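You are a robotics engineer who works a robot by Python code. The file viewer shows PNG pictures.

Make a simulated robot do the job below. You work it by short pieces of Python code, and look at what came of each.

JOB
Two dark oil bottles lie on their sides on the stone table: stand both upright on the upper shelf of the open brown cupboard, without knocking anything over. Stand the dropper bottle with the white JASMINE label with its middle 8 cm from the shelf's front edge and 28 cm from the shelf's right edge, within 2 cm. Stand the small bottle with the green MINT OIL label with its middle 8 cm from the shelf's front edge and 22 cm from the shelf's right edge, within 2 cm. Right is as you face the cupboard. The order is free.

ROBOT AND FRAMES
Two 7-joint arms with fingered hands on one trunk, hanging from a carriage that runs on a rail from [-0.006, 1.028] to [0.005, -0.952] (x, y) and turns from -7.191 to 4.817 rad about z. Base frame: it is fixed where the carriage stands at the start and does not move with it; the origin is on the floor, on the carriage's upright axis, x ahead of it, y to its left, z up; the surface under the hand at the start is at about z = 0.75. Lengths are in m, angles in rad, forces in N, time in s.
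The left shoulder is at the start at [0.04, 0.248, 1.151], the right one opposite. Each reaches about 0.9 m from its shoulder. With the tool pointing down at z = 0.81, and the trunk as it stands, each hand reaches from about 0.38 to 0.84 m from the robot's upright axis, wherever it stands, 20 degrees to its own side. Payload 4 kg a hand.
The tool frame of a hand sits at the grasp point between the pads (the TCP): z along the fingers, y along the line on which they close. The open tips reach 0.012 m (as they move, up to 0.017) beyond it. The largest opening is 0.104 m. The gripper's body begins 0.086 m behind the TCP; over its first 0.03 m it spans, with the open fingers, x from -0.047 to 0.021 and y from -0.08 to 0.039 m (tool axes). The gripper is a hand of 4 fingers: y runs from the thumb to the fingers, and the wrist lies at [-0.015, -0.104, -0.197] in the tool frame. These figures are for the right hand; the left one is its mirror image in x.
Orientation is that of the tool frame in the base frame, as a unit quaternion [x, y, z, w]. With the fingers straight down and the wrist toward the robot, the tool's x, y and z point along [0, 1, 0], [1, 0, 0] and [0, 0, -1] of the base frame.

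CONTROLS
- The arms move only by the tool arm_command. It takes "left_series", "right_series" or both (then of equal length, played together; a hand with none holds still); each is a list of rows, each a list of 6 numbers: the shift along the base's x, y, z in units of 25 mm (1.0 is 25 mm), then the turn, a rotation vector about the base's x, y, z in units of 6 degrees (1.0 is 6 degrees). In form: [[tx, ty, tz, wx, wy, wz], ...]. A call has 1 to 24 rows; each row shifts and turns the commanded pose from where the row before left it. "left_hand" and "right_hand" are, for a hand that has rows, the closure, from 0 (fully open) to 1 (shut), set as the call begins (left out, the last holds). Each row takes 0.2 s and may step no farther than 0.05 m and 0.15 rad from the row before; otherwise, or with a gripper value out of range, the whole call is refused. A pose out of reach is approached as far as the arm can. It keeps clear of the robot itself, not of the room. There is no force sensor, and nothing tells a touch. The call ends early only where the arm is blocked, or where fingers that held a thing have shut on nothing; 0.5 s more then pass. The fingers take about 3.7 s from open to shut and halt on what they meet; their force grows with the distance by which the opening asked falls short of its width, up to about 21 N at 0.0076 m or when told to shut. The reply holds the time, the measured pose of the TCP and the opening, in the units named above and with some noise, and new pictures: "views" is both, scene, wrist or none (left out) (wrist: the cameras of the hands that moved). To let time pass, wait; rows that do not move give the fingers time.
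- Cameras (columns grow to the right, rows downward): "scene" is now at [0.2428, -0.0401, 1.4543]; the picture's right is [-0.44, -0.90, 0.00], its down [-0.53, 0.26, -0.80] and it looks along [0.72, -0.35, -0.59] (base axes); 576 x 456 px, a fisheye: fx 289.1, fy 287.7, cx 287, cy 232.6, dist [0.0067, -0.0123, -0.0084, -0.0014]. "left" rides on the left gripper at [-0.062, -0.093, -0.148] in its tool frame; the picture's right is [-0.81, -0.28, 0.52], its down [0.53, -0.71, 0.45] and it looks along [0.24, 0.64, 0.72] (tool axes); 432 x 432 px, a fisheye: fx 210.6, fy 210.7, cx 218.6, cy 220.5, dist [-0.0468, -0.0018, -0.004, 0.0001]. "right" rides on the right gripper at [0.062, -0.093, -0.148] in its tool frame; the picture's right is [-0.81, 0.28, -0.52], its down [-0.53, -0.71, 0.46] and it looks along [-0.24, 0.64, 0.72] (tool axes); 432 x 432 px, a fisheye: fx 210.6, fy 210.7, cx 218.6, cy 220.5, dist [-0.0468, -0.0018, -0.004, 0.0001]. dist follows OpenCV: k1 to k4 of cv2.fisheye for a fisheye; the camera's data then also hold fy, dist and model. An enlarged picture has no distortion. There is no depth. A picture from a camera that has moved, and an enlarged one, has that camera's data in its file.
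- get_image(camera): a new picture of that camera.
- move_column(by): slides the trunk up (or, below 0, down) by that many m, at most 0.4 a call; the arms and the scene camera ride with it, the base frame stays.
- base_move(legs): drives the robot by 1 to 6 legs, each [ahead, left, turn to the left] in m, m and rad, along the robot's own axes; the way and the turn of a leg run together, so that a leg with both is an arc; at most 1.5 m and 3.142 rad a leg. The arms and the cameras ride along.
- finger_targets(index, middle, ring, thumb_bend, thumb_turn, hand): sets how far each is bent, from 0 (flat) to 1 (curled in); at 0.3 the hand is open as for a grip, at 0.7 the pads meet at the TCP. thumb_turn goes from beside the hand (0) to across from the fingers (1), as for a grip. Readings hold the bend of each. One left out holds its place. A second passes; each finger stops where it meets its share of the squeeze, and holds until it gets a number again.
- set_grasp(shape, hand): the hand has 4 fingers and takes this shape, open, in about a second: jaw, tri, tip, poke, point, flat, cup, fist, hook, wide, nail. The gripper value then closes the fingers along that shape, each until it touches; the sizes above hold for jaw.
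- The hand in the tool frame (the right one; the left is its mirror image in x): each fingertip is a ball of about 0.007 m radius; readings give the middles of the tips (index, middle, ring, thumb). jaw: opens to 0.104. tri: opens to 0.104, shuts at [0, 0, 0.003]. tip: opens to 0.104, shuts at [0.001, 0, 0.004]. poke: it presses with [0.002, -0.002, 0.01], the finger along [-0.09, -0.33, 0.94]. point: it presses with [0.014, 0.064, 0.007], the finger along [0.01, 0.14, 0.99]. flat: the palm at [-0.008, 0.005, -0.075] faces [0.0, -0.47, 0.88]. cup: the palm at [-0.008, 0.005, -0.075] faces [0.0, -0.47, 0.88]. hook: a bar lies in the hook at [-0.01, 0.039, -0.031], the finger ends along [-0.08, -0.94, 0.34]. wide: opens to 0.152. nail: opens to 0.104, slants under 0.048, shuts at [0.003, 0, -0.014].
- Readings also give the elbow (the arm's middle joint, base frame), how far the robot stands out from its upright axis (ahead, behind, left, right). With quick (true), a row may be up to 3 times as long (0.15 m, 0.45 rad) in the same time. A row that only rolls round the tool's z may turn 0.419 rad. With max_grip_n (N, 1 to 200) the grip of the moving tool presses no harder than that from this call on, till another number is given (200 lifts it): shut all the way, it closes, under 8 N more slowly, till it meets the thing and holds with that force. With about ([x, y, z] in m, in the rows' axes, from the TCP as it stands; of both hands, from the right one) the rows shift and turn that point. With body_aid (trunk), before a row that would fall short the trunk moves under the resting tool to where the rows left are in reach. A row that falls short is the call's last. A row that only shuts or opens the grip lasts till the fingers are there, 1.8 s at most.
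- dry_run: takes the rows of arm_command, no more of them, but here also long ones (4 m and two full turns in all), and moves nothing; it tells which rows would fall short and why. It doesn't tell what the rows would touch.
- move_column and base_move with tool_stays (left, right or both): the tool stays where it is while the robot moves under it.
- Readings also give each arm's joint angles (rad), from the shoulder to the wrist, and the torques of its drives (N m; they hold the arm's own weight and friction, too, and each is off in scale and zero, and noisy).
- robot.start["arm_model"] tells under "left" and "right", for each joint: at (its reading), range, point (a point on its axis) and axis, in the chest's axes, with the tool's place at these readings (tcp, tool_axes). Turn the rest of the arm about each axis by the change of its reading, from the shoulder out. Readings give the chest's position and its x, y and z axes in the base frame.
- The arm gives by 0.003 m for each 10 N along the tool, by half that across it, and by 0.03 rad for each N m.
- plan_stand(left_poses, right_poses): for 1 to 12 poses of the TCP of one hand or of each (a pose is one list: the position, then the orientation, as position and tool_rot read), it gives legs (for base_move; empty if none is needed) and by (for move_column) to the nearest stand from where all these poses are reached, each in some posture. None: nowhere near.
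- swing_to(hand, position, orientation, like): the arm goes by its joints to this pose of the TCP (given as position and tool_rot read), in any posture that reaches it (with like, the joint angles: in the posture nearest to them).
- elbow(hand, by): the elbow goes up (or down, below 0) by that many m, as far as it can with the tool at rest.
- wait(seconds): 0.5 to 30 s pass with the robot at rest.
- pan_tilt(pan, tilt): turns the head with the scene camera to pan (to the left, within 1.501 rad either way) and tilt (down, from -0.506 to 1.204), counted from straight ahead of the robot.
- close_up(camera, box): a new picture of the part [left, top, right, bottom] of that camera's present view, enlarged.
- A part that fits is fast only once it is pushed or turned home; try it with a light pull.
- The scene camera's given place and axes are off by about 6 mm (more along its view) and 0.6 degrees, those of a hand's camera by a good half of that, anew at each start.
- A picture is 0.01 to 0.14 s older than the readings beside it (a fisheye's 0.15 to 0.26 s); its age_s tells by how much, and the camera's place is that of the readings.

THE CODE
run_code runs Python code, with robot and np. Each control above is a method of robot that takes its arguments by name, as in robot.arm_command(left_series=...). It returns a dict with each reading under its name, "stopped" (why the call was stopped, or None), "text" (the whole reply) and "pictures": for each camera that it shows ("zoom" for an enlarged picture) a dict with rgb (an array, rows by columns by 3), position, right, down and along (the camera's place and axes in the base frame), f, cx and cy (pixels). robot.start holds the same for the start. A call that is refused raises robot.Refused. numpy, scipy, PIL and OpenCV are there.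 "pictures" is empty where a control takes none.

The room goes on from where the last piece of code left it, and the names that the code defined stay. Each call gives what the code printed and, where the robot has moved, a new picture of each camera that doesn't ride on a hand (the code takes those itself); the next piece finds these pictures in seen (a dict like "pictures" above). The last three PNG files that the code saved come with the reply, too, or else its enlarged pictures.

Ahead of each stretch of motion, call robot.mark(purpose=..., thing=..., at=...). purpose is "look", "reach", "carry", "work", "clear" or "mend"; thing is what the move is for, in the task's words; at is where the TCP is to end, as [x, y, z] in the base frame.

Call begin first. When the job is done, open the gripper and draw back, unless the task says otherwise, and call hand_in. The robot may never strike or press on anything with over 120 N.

Request:
begin()

```text
The code runs in /workdir/runs/start0.
time_s: 0.0
left_position: [0.5932, 0.232, 0.9857]
left_tool_rot: [0.706, 0.708, 0.0, 0.0]
left_finger_gap: 0.1037
left_shape: jaw
left_bend: [0.3, 0.3, 0.3, 0.3, 0.97]
left_fingertips: [[-0.0058, 0.0574, 0.0031], [0.0112, 0.0594, 0.0036], [0.0283, 0.0598, -0.0004], [-0.0004, -0.0581, 0.0019]]
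left_joint angles: [1.031, 0.829, -0.817, 1.876, 0.838, -1.531, 0.766]
left_joint torques: [16.83, 4.6, 8.93, 2.52, -0.71, 0.46, -0.05]
left_elbow: [0.2544, 0.4722, 1.0479]
right_position: [0.5815, -0.2392, 1.0259]
right_tool_rot: [0.707, 0.707, 0.0, 0.0]
right_finger_gap: 0.1041
right_shape: jaw
right_bend: [0.3, 0.3, 0.3, 0.3, 0.97]
right_fingertips: [[0.0055, 0.0583, 0.0034], [-0.0108, 0.0596, 0.004], [-0.0283, 0.059, -0.0007], [-0.0002, -0.0581, 0.0027]]
right_joint angles: [1.33, 0.958, -1.086, 1.902, -2.107, 1.464, -2.292]
right_joint torques: [17.32, 1.74, 7.58, 0.15, -0.37, -0.46, -0.02]
right_elbow: [0.2439, -0.4998, 1.1154]
trunk travel left (down, up): [-0.273, 0.49]
robot x, y, heading: [0.0008, -0.0027, 0.003]
stands out: [0.669, 0.094, 0.555, 0.577]
chest position: [-0.001, 0.0003, 1.1512]
chest axes: [[1.0, 0.0, 0.0], [0.0, 1.0, 0.0], [0.0, 0.0, 1.0]]
head pan, tilt: [-0.45, 0.635]
at 0 s; pictures: scene
```

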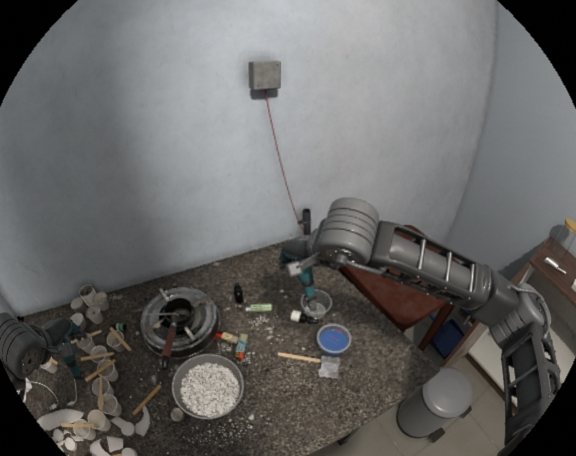

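```python
from PIL import Image
import json
print(robot.start.keys())
print({k:v for k,v in robot.start.items() if k not in ('pictures','text')})
def save(p,name,s=1):
    im=Image.fromarray(np.asarray(p['rgb']).astype(np.uint8))
    if s!=1: im=im.resize((int(im.width*s),int(im.height*s)),Image.LANCZOS)
    im.save(name)
p0=robot.start['pictures']['scene']
print({k:v for k,v in p0.items() if k!='rgb'})
save(p0,'a.png',2)
r=robot.close_up(camera='scene',box=[215,260,365,380])
z0=r['pictures']['zoom']
print({k:v for k,v in z0.items() if k!='rgb'}, z0['rgb'].shape)
save(z0,'b.png',2)
r=robot.get_image(camera='right')
pr0=r['pictures']['right']
print({k:v for k,v in pr0.items() if k!='rgb'})
save(pr0,'c.png',2)
```

```text
dict_keys(['stopped', 'text', 'time_s', 'left_position', 'left_tool_rot', 'left_finger_gap', 'left_shape', 'left_bend', 'left_fingertips', 'left_joint angles', 'left_joint torques', 'left_elbow', 'right_position', 'right_tool_rot', 'right_finger_gap', 'right_shape', 'right_bend', 'right_fingertips', 'right_joint angles', 'right_joint torques', 'right_elbow', 'trunk travel left (down, up)', 'robot x, y, heading', 'stands out', 'chest position', 'chest axes', 'head pan, tilt', 'pictures', 'arm_model'])
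{'stopped': None, 'time_s': 0.0, 'left_position': [0.5932, 0.232, 0.9857], 'left_tool_rot': [0.706, 0.708, 0.0, 0.0], 'left_finger_gap': 0.1037, 'left_shape': 'jaw', 'left_bend': [0.3, 0.3, 0.3, 0.3, 0.97], 'left_fingertips': [[-0.0058, 0.0574, 0.0031], [0.0112, 0.0594, 0.0036], [0.0283, 0.0598, -0.0004], [-0.0004, -0.0581, 0.0019]], 'left_joint angles': [1.031, 0.829, -0.817, 1.876, 0.838, -1.531, 0.766], 'left_joint torques': [16.83, 4.6, 8.93, 2.52, -0.71, 0.46, -0.05], 'left_elbow': [0.2544, 0.4722, 1.0479], 'right_position': [0.5815, -0.2392, 1.0259], 'right_tool_rot': [0.707, 0.707, 0.0, 0.0], 'right_finger_gap': 0.1041, 'right_shape': 'jaw', 'right_bend': [0.3, 0.3, 0.3, 0.3, 0.97], 'right_fingertips': [[0.0055, 0.0583, 0.0034], [-0.0108, 0.0596, 0.004], [-0.0283, 0.059, -0.0007], [-0.0002, -0.0581, 0.0027]], 'right_joint angles': [1.33, 0.958, -1.086, 1.902, -2.107, 1.464, -2.292], 'right_joint torques': [17.32, 1.74, 7.58, 0.15, -0.37, -0.46, -0.02], 'right_elbow': [0.2439, -0.4998, 1.1154], 'trunk travel left (down, up)': [-0.273, 0.49], 'robot x, y, heading': [0.0008, -0.0027, 0.003], 'stands out': [0.669, 0.094, 0.555, 0.577], 'chest position': [-0.001, 0.0003, 1.1512], 'chest axes': [[1.0, 0.0, 0.0], [0.0, 1.0, 0.0], [0.0, 0.0, 1.0]], 'head pan, tilt': [-0.45, 0.635], 'arm_model': {'left': {'at': [1.03201, 0.82973, -0.81716, 1.87675, 0.83793, -1.53013, 0.76585], 'range': [[-1.15192, 2.96706], [-0.40143, 2.56563], [-2.56563, 2.56563], [0.03491, 2.51327], [-2.86234, 2.86234], [-2.00713, 2.00713], [-3.00197, 3.00197]], 'point': [[0.04, 0.1765, 0.0], [0.04, 0.2483, 0.0], [0.0964, 0.3201, -0.0337], [0.253, 0.4725, -0.1028], [0.3451, 0.4118, -0.065], [0.4886, 0.2465, 0.0309], [0.5217, 0.2465, -0.013]], 'axis': [[0.0, -1.0, 0.0], [0.5131, 0.0, 0.8583], [-0.5794, -0.7377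, 0.3464], [0.0591, -0.4619, -0.8849], [-0.6006, 0.6916, -0.4011], [-0.5532, -0.7217, -0.4162], [-0.6013, 0.0001, 0.799]], 'slides': [False, False, False, False, False, False, False], 'tcp': [0.593, 0.2314, -0.1664], 'tool_axes': [[-0.001, 1.0, -0.0009], [1.0, 0.001, -0.0007], [-0.0007, -0.0009, -1.0]]}, 'right': {'at': [1.33081, 0.95749, -1.08559, 1.90171, -2.10644, 1.46433, -2.29162], 'range': [[-1.15192, 2.96706], [-0.40143, 2.56563], [-2.56563, 2.56563], [0.03491, 2.51327], [-2.86234, 2.86234], [-2.00713, 2.00713], [-3.00197, 3.00197]], 'point': [[0.04, -0.1765, 0.0], [0.04, -0.2483, 0.0], [0.0944, -0.3279, -0.0133], [0.2464, -0.498, -0.0357], [0.3369, -0.4326, -0.002], [0.4774, -0.254, 0.0721], [0.5105, -0.254, 0.0282]], 'axis': [[0.0, -1.0, 0.0], [-0.2378, 0.0, -0.9713], [0.5591, -0.8178, -0.1369], [-0.1601, -0.2684, 0.9499], [0.5878, 0.7472, 0.3102], [-0.6002, 0.6598, -0.4521], [0.6018, 0.0003, -0.7986]], 'slides': [False, False, False, False, False, False, False], 'tcp': [0.5818, -0.2389, -0.1251], 'tool_axes': [[-0.0005, 1.0, 0.0], [1.0, 0.0005, 0.0], [0.0, 0.0, -1.0]]}}}
{'position': array([ 0.2428, -0.0401,  1.4543]), 'right': array([-0.4354, -0.9002,  0.    ]), 'down': array([-0.5347,  0.2586, -0.8045]), 'along': array([ 0.7242, -0.3503, -0.5939]), 'f': 289.1, 'cx': 287.0, 'cy': 232.6, 'fy': 287.7, 'dist': array([ 0.0067, -0.0123, -0.0084, -0.0014]), 'model': 'fisheye', 'age_s': 0.161}
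{'position': array([ 0.2428, -0.0401,  1.4543]), 'right': array([-0.4354, -0.9002,  0.    ]), 'down': array([-0.5347,  0.2586, -0.8045]), 'along': array([ 0.7242, -0.3503, -0.5939]), 'f': 985.9, 'cx': 275.8, 'cy': -44.0, 'age_s': 0.161} (576, 576, 3)
{'position': array([ 0.4885, -0.175 ,  1.1734]), 'right': array([ 0.2749, -0.8106,  0.5171]), 'down': array([-0.7127, -0.5328, -0.4562]), 'along': array([ 0.6454, -0.2431, -0.7242]), 'f': 210.6, 'cx': 218.6, 'cy': 220.5, 'fy': 210.7, 'dist': array([-0.0468, -0.0018, -0.004 ,  0.0001]), 'model': 'fisheye', 'age_s': 0.228}
at 0 s; pictures: a.png, b.png, c.png
```

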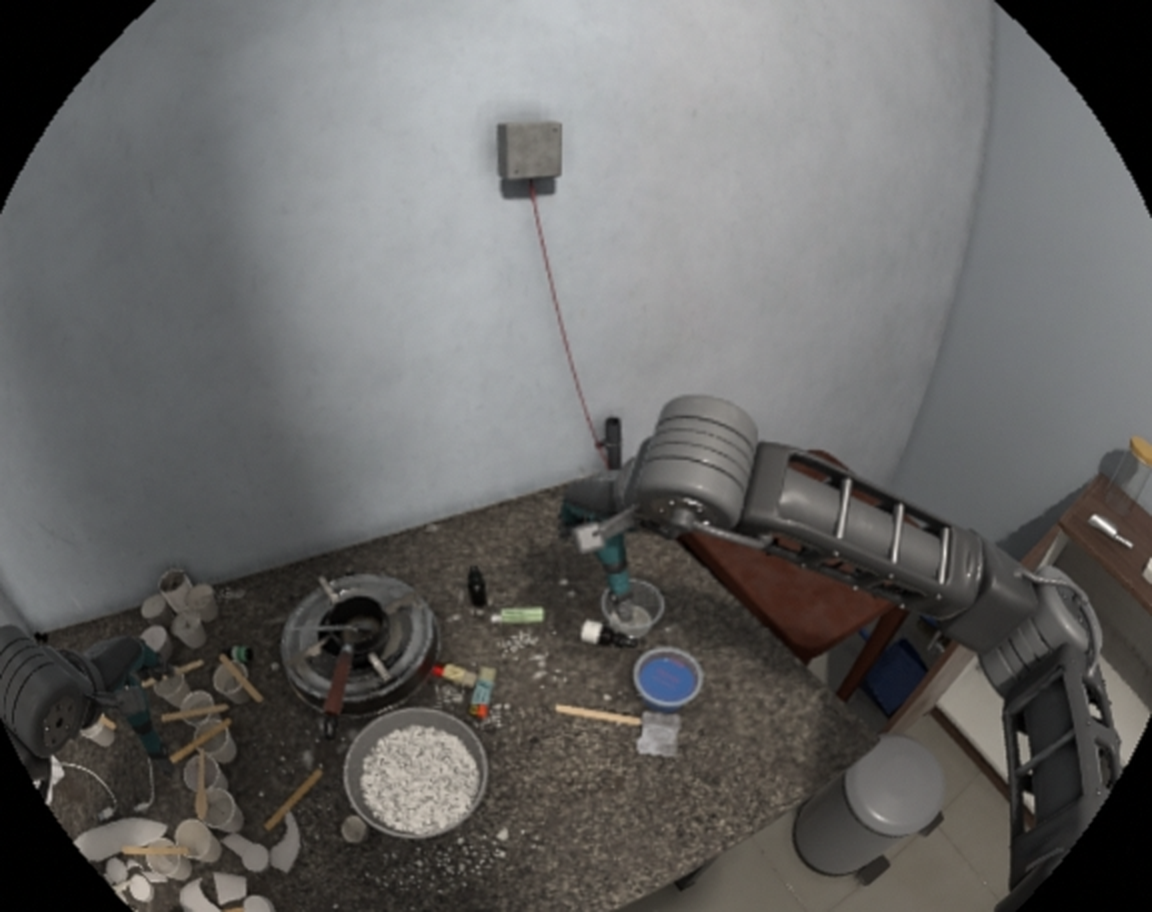

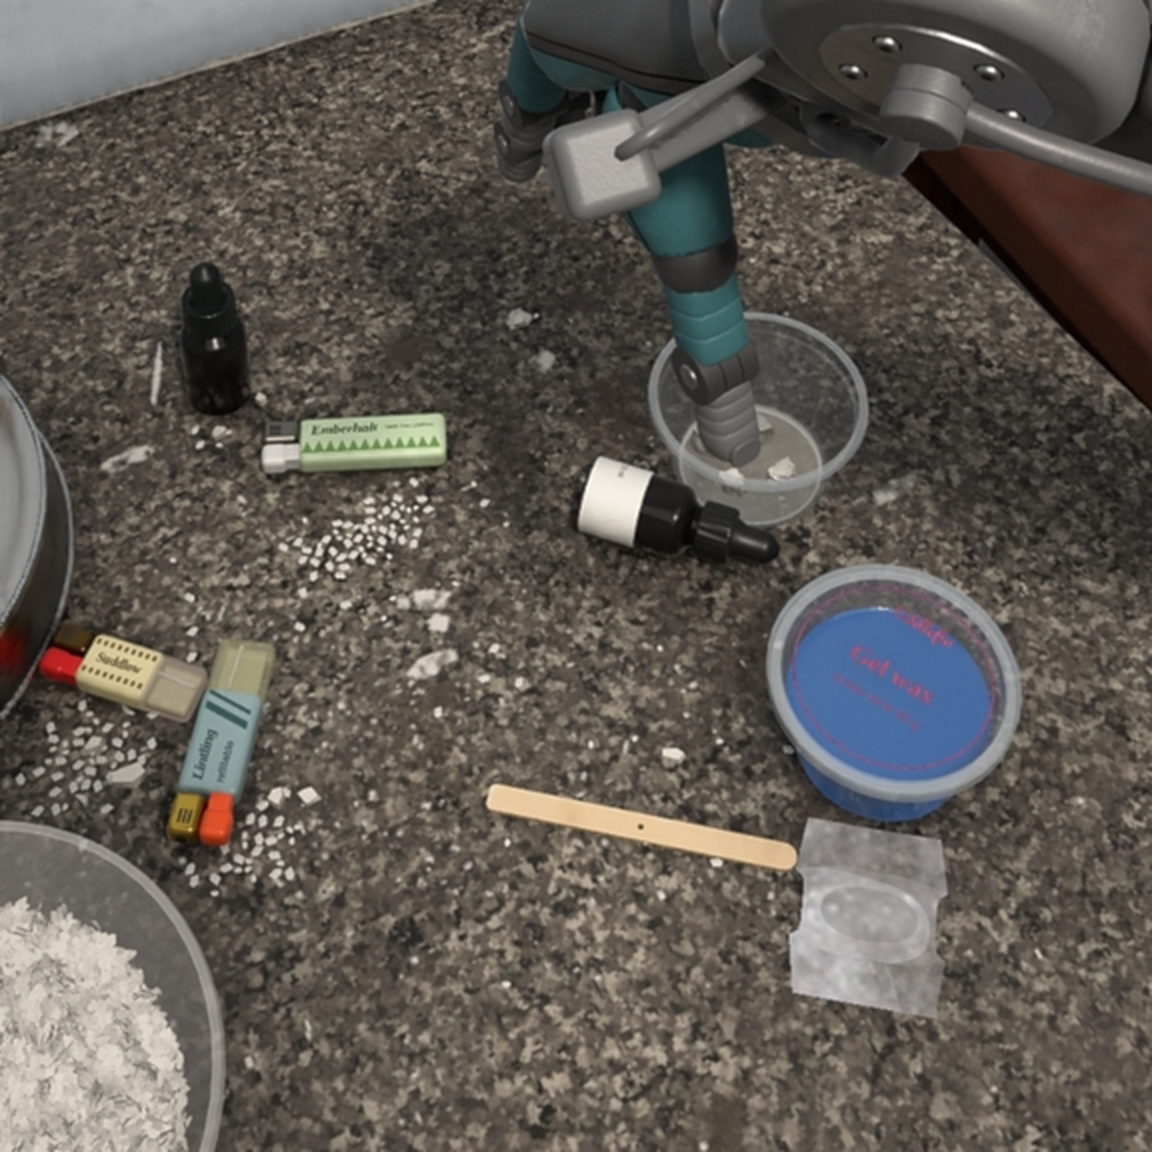

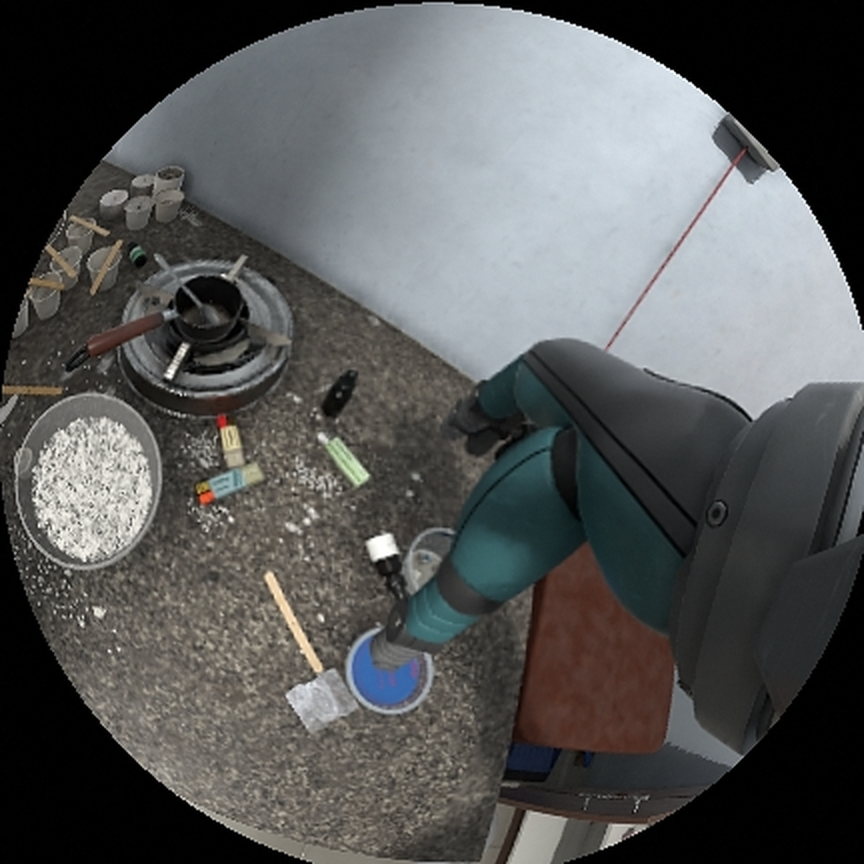

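```python
r=robot.close_up(camera='scene',box=[70,280,166,376])
z1=r['pictures']['zoom']; save(z1,'a.png',2)
r=robot.get_image(camera='left')
pl0=r['pictures']['left']
print({k:v for k,v in pl0.items() if k!='rgb'})
save(pl0,'b.png',2)
r=robot.close_up(camera='scene',box=[265,276,345,356])
z2=r['pictures']['zoom']; save(z2,'c.png',2)
```

```text
{'position': array([0.5011, 0.1693, 1.1324]), 'right': array([-0.2748, -0.8116, -0.5155]), 'down': array([-0.7141,  0.5313, -0.4559]), 'along': array([ 0.6439,  0.2428, -0.7256]), 'f': 210.6, 'cx': 218.6, 'cy': 220.5, 'fy': 210.7, 'dist': array([-0.0468, -0.0018, -0.004 ,  0.0001]), 'model': 'fisheye', 'age_s': 0.188}
at 0 s; pictures: a.png, b.png, c.png
```

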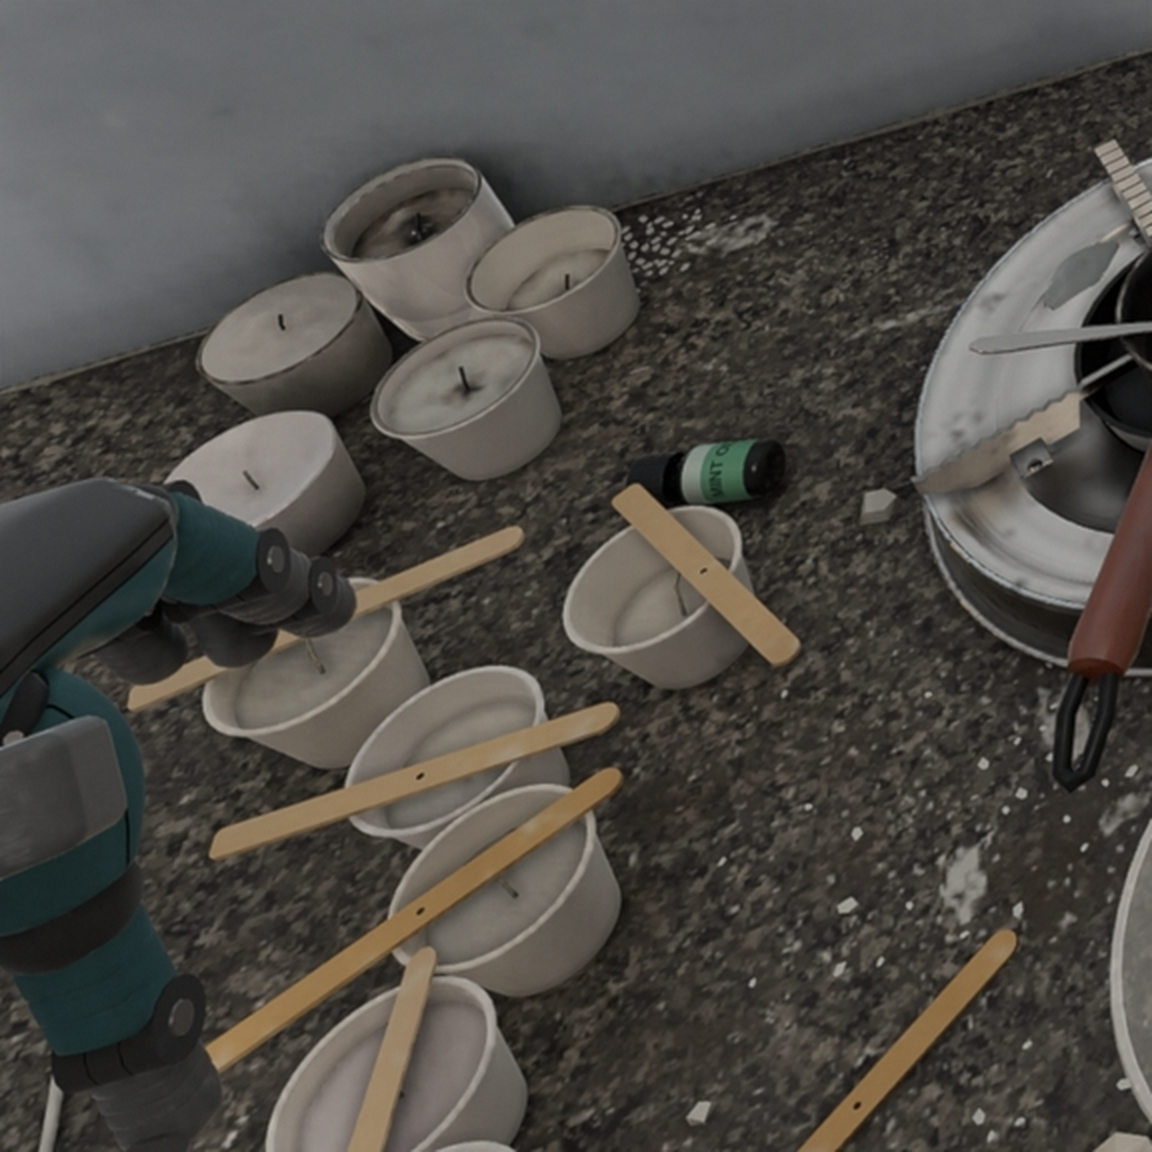

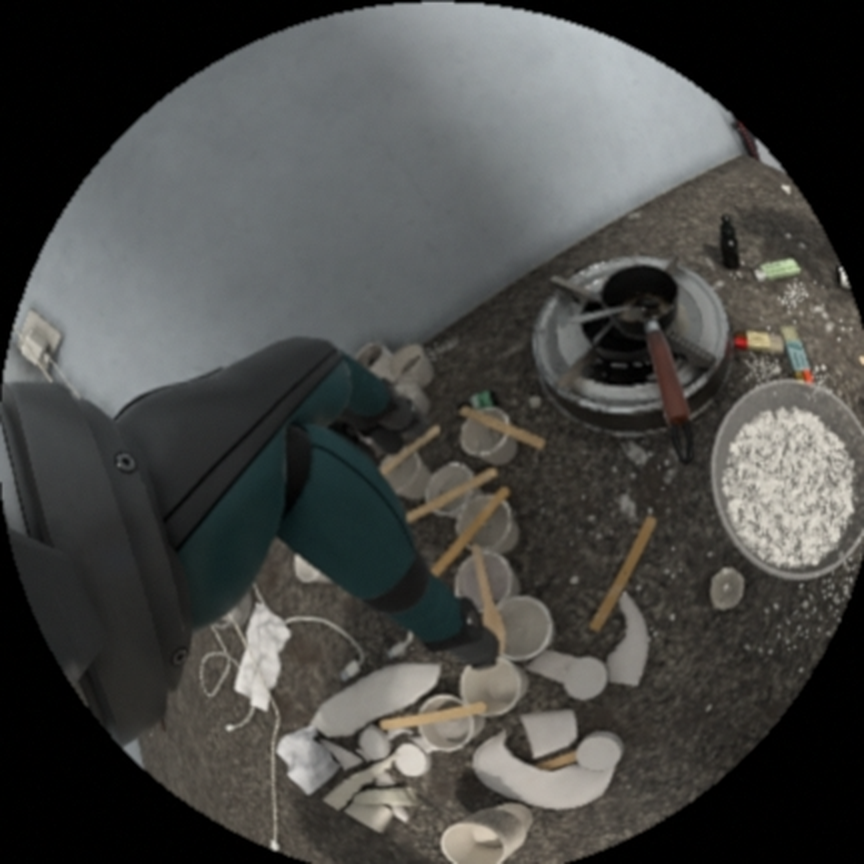

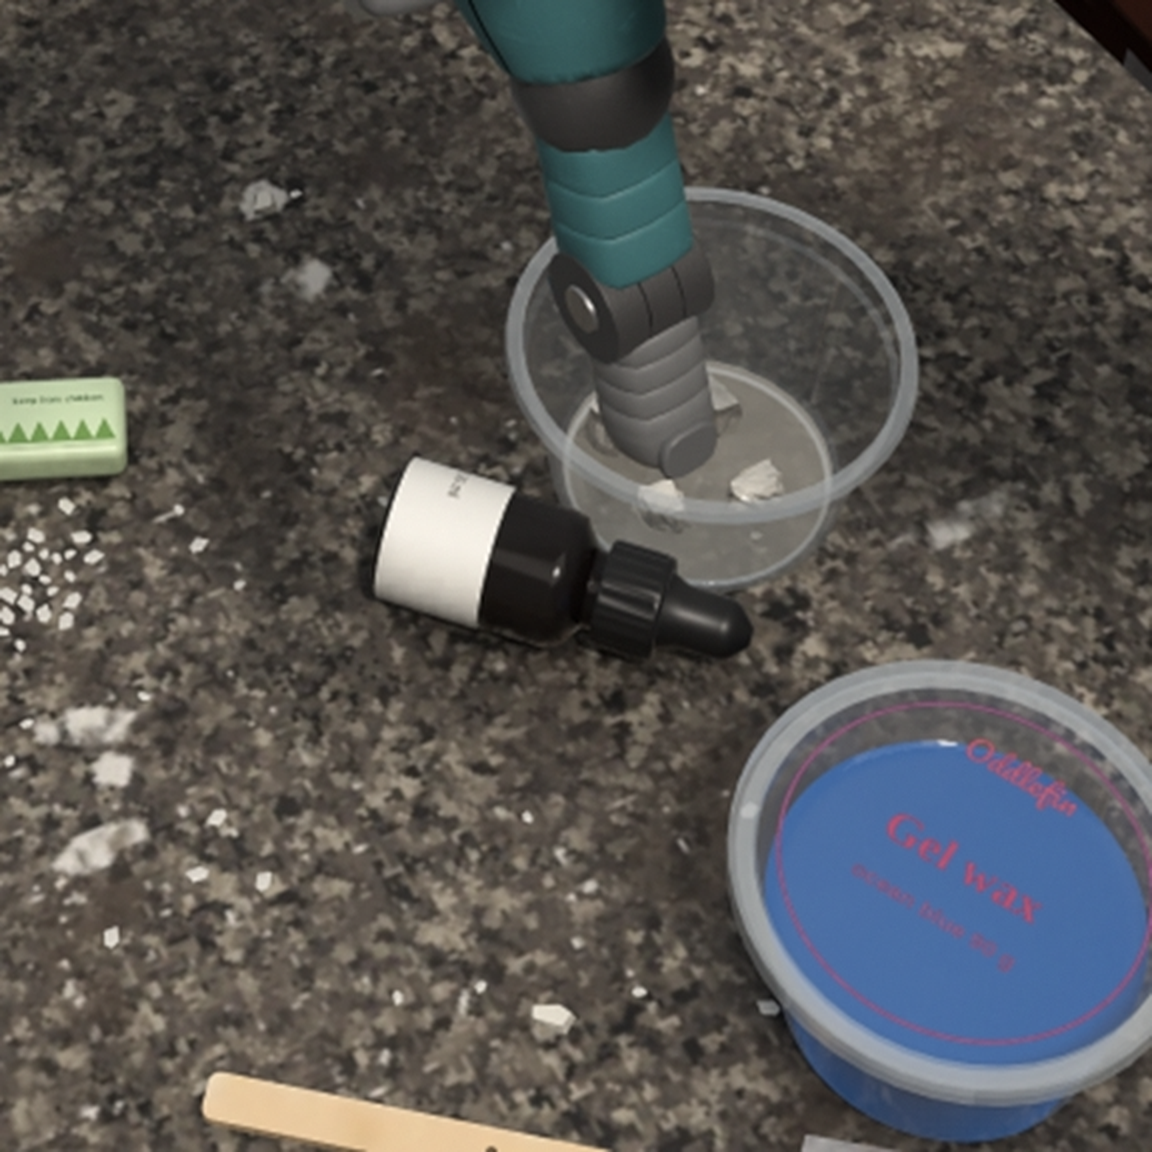

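```python
import cv2
from scipy.spatial.transform import Rotation as Rot
np.set_printoptions(precision=4,suppress=True,linewidth=160)
def ray(p,u,v):
    if p.get('model')=='fisheye':
        K=np.array([[p['f'],0,p['cx']],[0,p['fy'],p['cy']],[0,0,1]])
        xd=(u-p['cx'])/p['f']; yd=(v-p['cy'])/p['fy']; td=np.hypot(xd,yd); k=p['dist']; t=td
        for _ in range(30):
            t=td/(1+k[0]*t**2+k[1]*t**4+k[2]*t**6+k[3]*t**8)
        d=np.array([np.sin(t)*xd/max(td,1e-9),np.sin(t)*yd/max(td,1e-9),np.cos(t)])
    else:
        d=np.array([(u-p['cx'])/p['f'],(v-p['cy'])/p['f'],1.0])
    w=d[0]*np.array(p['right'])+d[1]*np.array(p['down'])+d[2]*np.array(p['along'])
    return np.array(p['position']),w/np.linalg.norm(w)
def onz(p,u,v,z):
    o,d=ray(p,u,v); return o+d*(z-o[2])/d[2]
def proj(p,X):
    X=np.array(X)-np.array(p['position'])
    x,y,z=X@np.array(p['right']),X@np.array(p['down']),X@np.array(p['along'])
    if p.get('model')=='fisheye':
        r=np.hypot(x,y); t=np.arctan2(r,z); k=p['dist']
        td=t*(1+k[0]*t**2+k[1]*t**4+k[2]*t**6+k[3]*t**8)
        return np.array([p['cx']+p['f']*td*x/r,p['cy']+p['fy']*td*y/r])
    return np.array([p['cx']+p['f']*x/z,p['cy']+p['f']*y/z])
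def tri(*obs):
    A=np.zeros((3,3));b=np.zeros(3);rs=[]
    for p,u,v in obs:
        o,d=ray(p,u,v); M=np.eye(3)-np.outer(d,d); A+=M; b+=M@o; rs.append((o,M))
    X=np.linalg.solve(A,b)
    return X,[round(float(np.linalg.norm(M@(X-o))),4) for o,M in rs]
def zoom(cam,box):
    return robot.close_up(camera=cam,box=[int(round(b)) for b in box])['pictures']['zoom']
zr1=zoom('right',[160,250,232,322]); save(zr1,'a.png',2)
zr2=zoom('right',[32,92,104,164]); save(zr2,'b.png',2)
zl1=zoom('left',[206,166,278,238]); save(zl1,'c.png',2)
print(zr1['rgb'].shape)
```

```text
(432, 432, 3)
at 0 s; pictures: a.png, b.png, c.png
```

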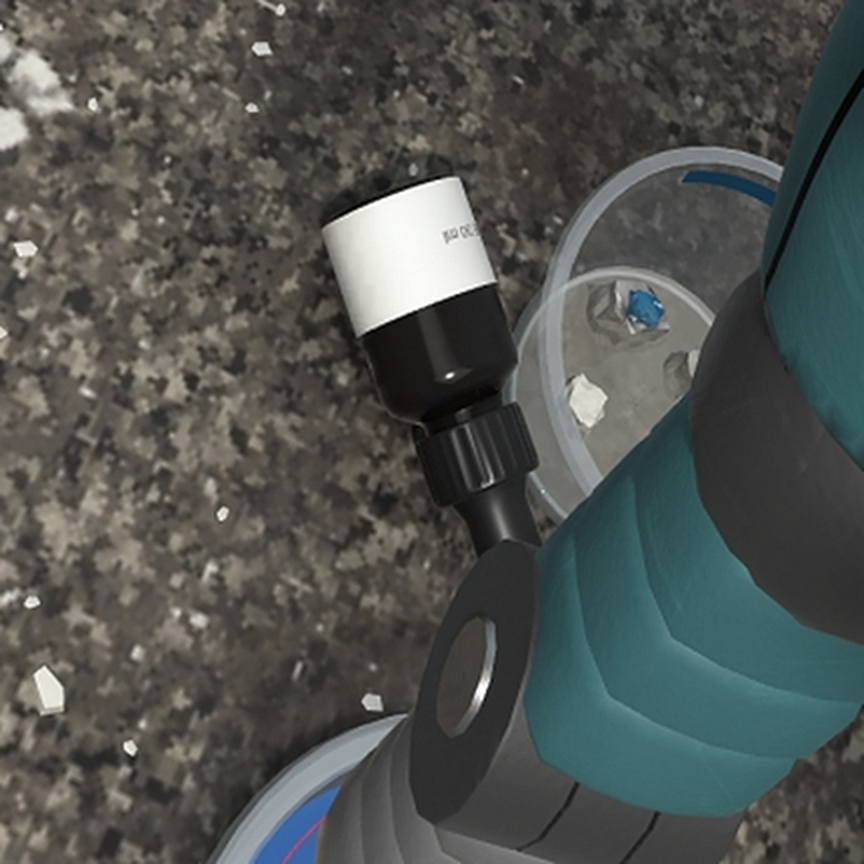

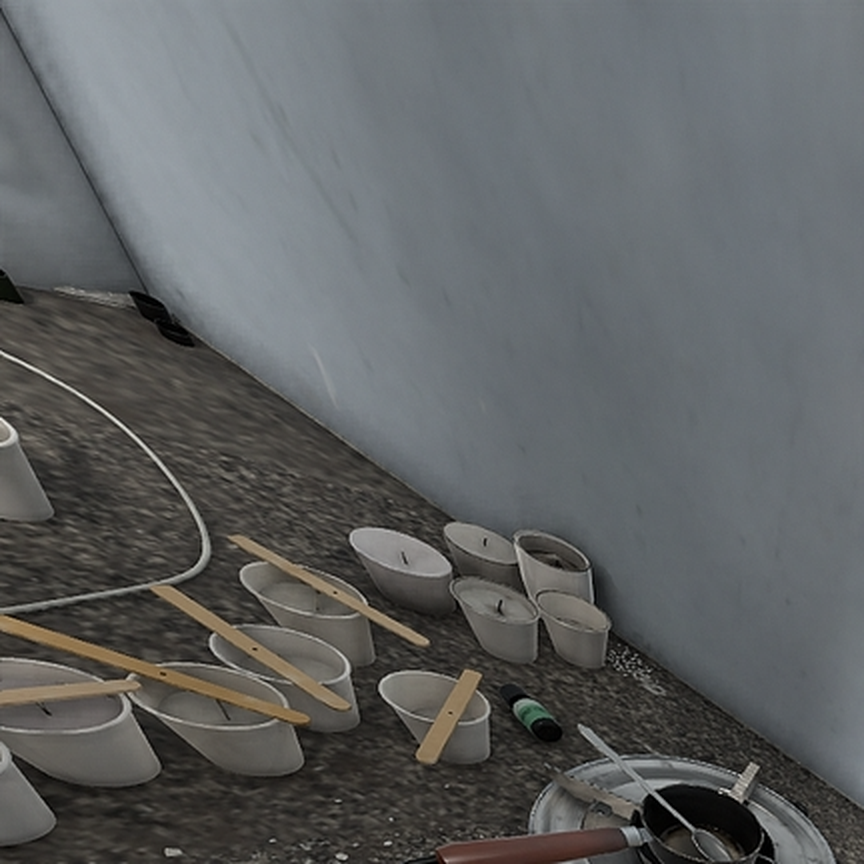

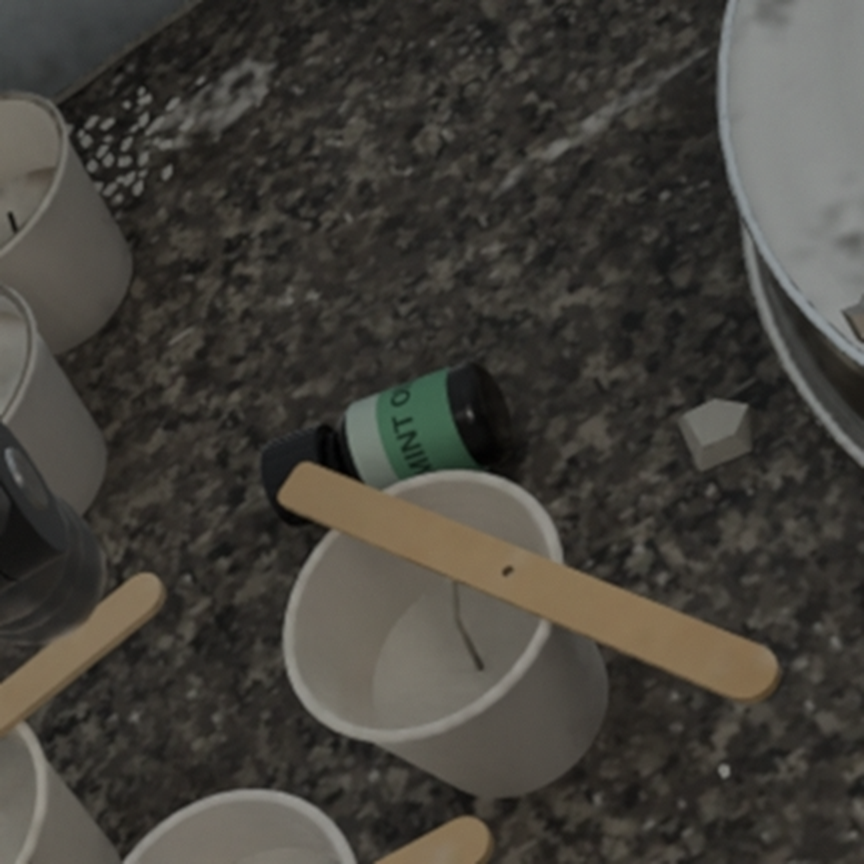

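```python
h=lambda p,u,v:(p,u/2,v/2)
print('stick hole',tri(h(z1,703,571),h(zl1,507,571),h(zr2,450,713)))
print('stick end far',tri(h(z1,625,490),h(zl1,288,478),h(zr2,472,672)))
print('stick end near',tri(h(z1,788,657),h(zl1,772,682),h(zr2,426,762)))
print('mint base',tri(h(z1,770,466),h(zl1,486,415),h(zr2,550,732)))
print('mint cap',tri(h(z1,635,484),h(zl1,275,480),h(zr2,508,692)))
print('chunk',tri(h(z1,878,503),h(zl1,716,428)))
print('crumb',tri(h(z2,552,1017),h(zr1,49,690)))
print('crumb',tri(h(z2,768,1007),h(zr1,372,702)))
print('crumb',tri(h(z2,198,545),h(zr1,261,48)))
print('jas base',tri(h(z2,390,527),h(zr1,388,200)))
print('jas capcentre',tri(h(z2,632,600),h(zr1,476,452)))
print('jas label end',tri(h(z2,497,556),h(zr1,428,310)))
robot.mark(purpose='look',thing='the open brown cupboard',at=robot.start['right_position'])
r=robot.pan_tilt(pan=-1.45,tilt=0.65)
p1=r['pictures']['scene']; save(p1,'a.png',2)
print({k:v for k,v in p1.items() if k!='rgb'})
```

```text
stick hole (array([0.7768, 0.2175, 0.7934]), [0.014, 0.0055, 0.0089])
stick end far (array([0.8271, 0.2473, 0.7921]), [0.0146, 0.0055, 0.0098])
stick end near (array([0.727 , 0.1874, 0.7939]), [0.014, 0.0055, 0.0087])
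mint base (array([0.8474, 0.211 , 0.7551]), [0.0148, 0.0064, 0.0087])
mint cap (array([0.8608, 0.2584, 0.7572]), [0.0149, 0.0058, 0.0102])
chunk (array([0.7856, 0.1684, 0.7917]), [0.0082, 0.0082])
crumb (array([ 0.5682, -0.2522,  0.8009]), [0.0065, 0.0065])
crumb (array([ 0.6226, -0.3495,  0.6592]), [0.0125, 0.0125])
crumb (array([ 0.6829, -0.2336,  0.8115]), [0.0091, 0.0091])
jas base (array([ 0.6467, -0.2577,  0.8506]), [0.0073, 0.0073])
jas capcentre (array([ 0.6147, -0.2908,  0.8488]), [0.0046, 0.0046])
jas label end (array([ 0.63  , -0.2709,  0.8551]), [0.006, 0.006])
{'position': array([ 0.171 , -0.0908,  1.4531]), 'right': array([-0.9927, -0.1203,  0.    ]), 'down': array([-0.0727,  0.6005, -0.7963]), 'along': array([ 0.0958, -0.7905, -0.6049]), 'f': 289.1, 'cx': 287.0, 'cy': 232.6, 'fy': 287.7, 'dist': array([ 0.0067, -0.0123, -0.0084, -0.0014]), 'model': 'fisheye', 'age_s': 0.163}
at 2 s; pictures: scene, a.png
```

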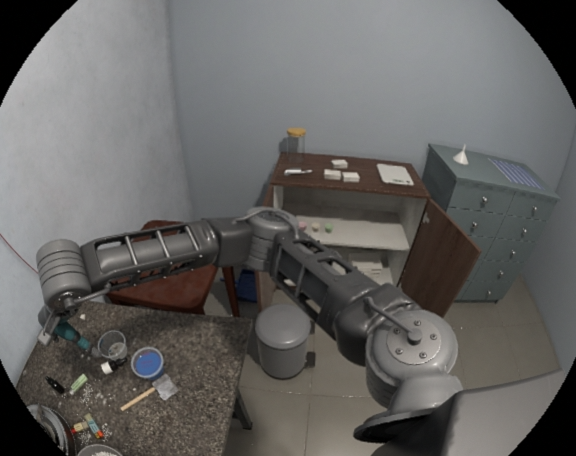

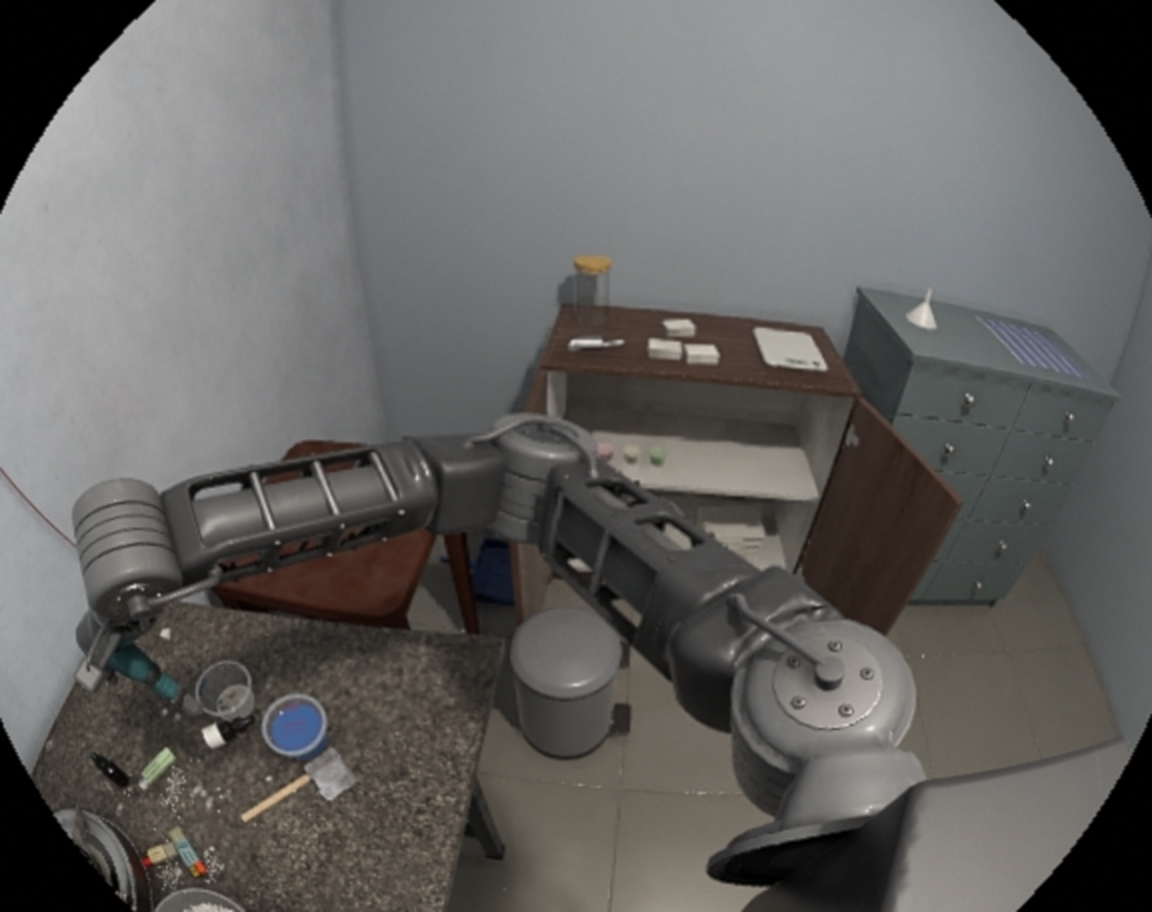

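```python
zc1=zoom('scene',[250,120,490,360]); save(zc1,'a.png',2)
zc2=zoom('scene',[325,170,435,280]); save(zc2,'b.png',2)
zt1=zoom('scene',[40,300,190,450]); save(zt1,'c.png',2)
print(r['text'])
```

```text
time_s: 1.7
left_position: [0.5932, 0.232, 0.9857]
left_tool_rot: [0.706, 0.708, 0.0, 0.0]
left_finger_gap: 0.1037
left_shape: jaw
left_bend: [0.3, 0.3, 0.3, 0.3, 0.97]
left_fingertips: [[-0.0058, 0.0574, 0.0031], [0.0112, 0.0594, 0.0036], [0.0283, 0.0598, -0.0004], [-0.0004, -0.0581, 0.0019]]
left_joint angles: [1.031, 0.829, -0.817, 1.876, 0.838, -1.531, 0.766]
left_joint torques: [16.8, 4.6, 8.83, 2.64, -0.71, 0.44, -0.04]
left_elbow: [0.2544, 0.4722, 1.0479]
right_position: [0.5815, -0.2392, 1.0259]
right_tool_rot: [0.707, 0.707, 0.0, 0.0]
right_finger_gap: 0.1041
right_shape: jaw
right_bend: [0.3, 0.3, 0.3, 0.3, 0.97]
right_fingertips: [[0.0055, 0.0583, 0.0034], [-0.0108, 0.0596, 0.004], [-0.0283, 0.059, -0.0007], [-0.0002, -0.0581, 0.0027]]
right_joint angles: [1.33, 0.958, -1.086, 1.902, -2.107, 1.464, -2.292]
right_joint torques: [17.31, 1.69, 7.78, 0.23, -0.37, -0.45, -0.05]
right_elbow: [0.2439, -0.4998, 1.1154]
trunk travel left (down, up): [-0.273, 0.49]
robot x, y, heading: [0.0008, -0.0027, 0.003]
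stands out: [0.669, 0.094, 0.555, 0.577]
chest position: [-0.001, 0.0003, 1.1512]
chest axes: [[1.0, 0.0, 0.0], [0.0, 1.0, 0.0], [0.0, 0.0, 1.0]]
head pan, tilt: [-1.45, 0.649]
at 2 s; pictures: a.png, b.png, c.png
```

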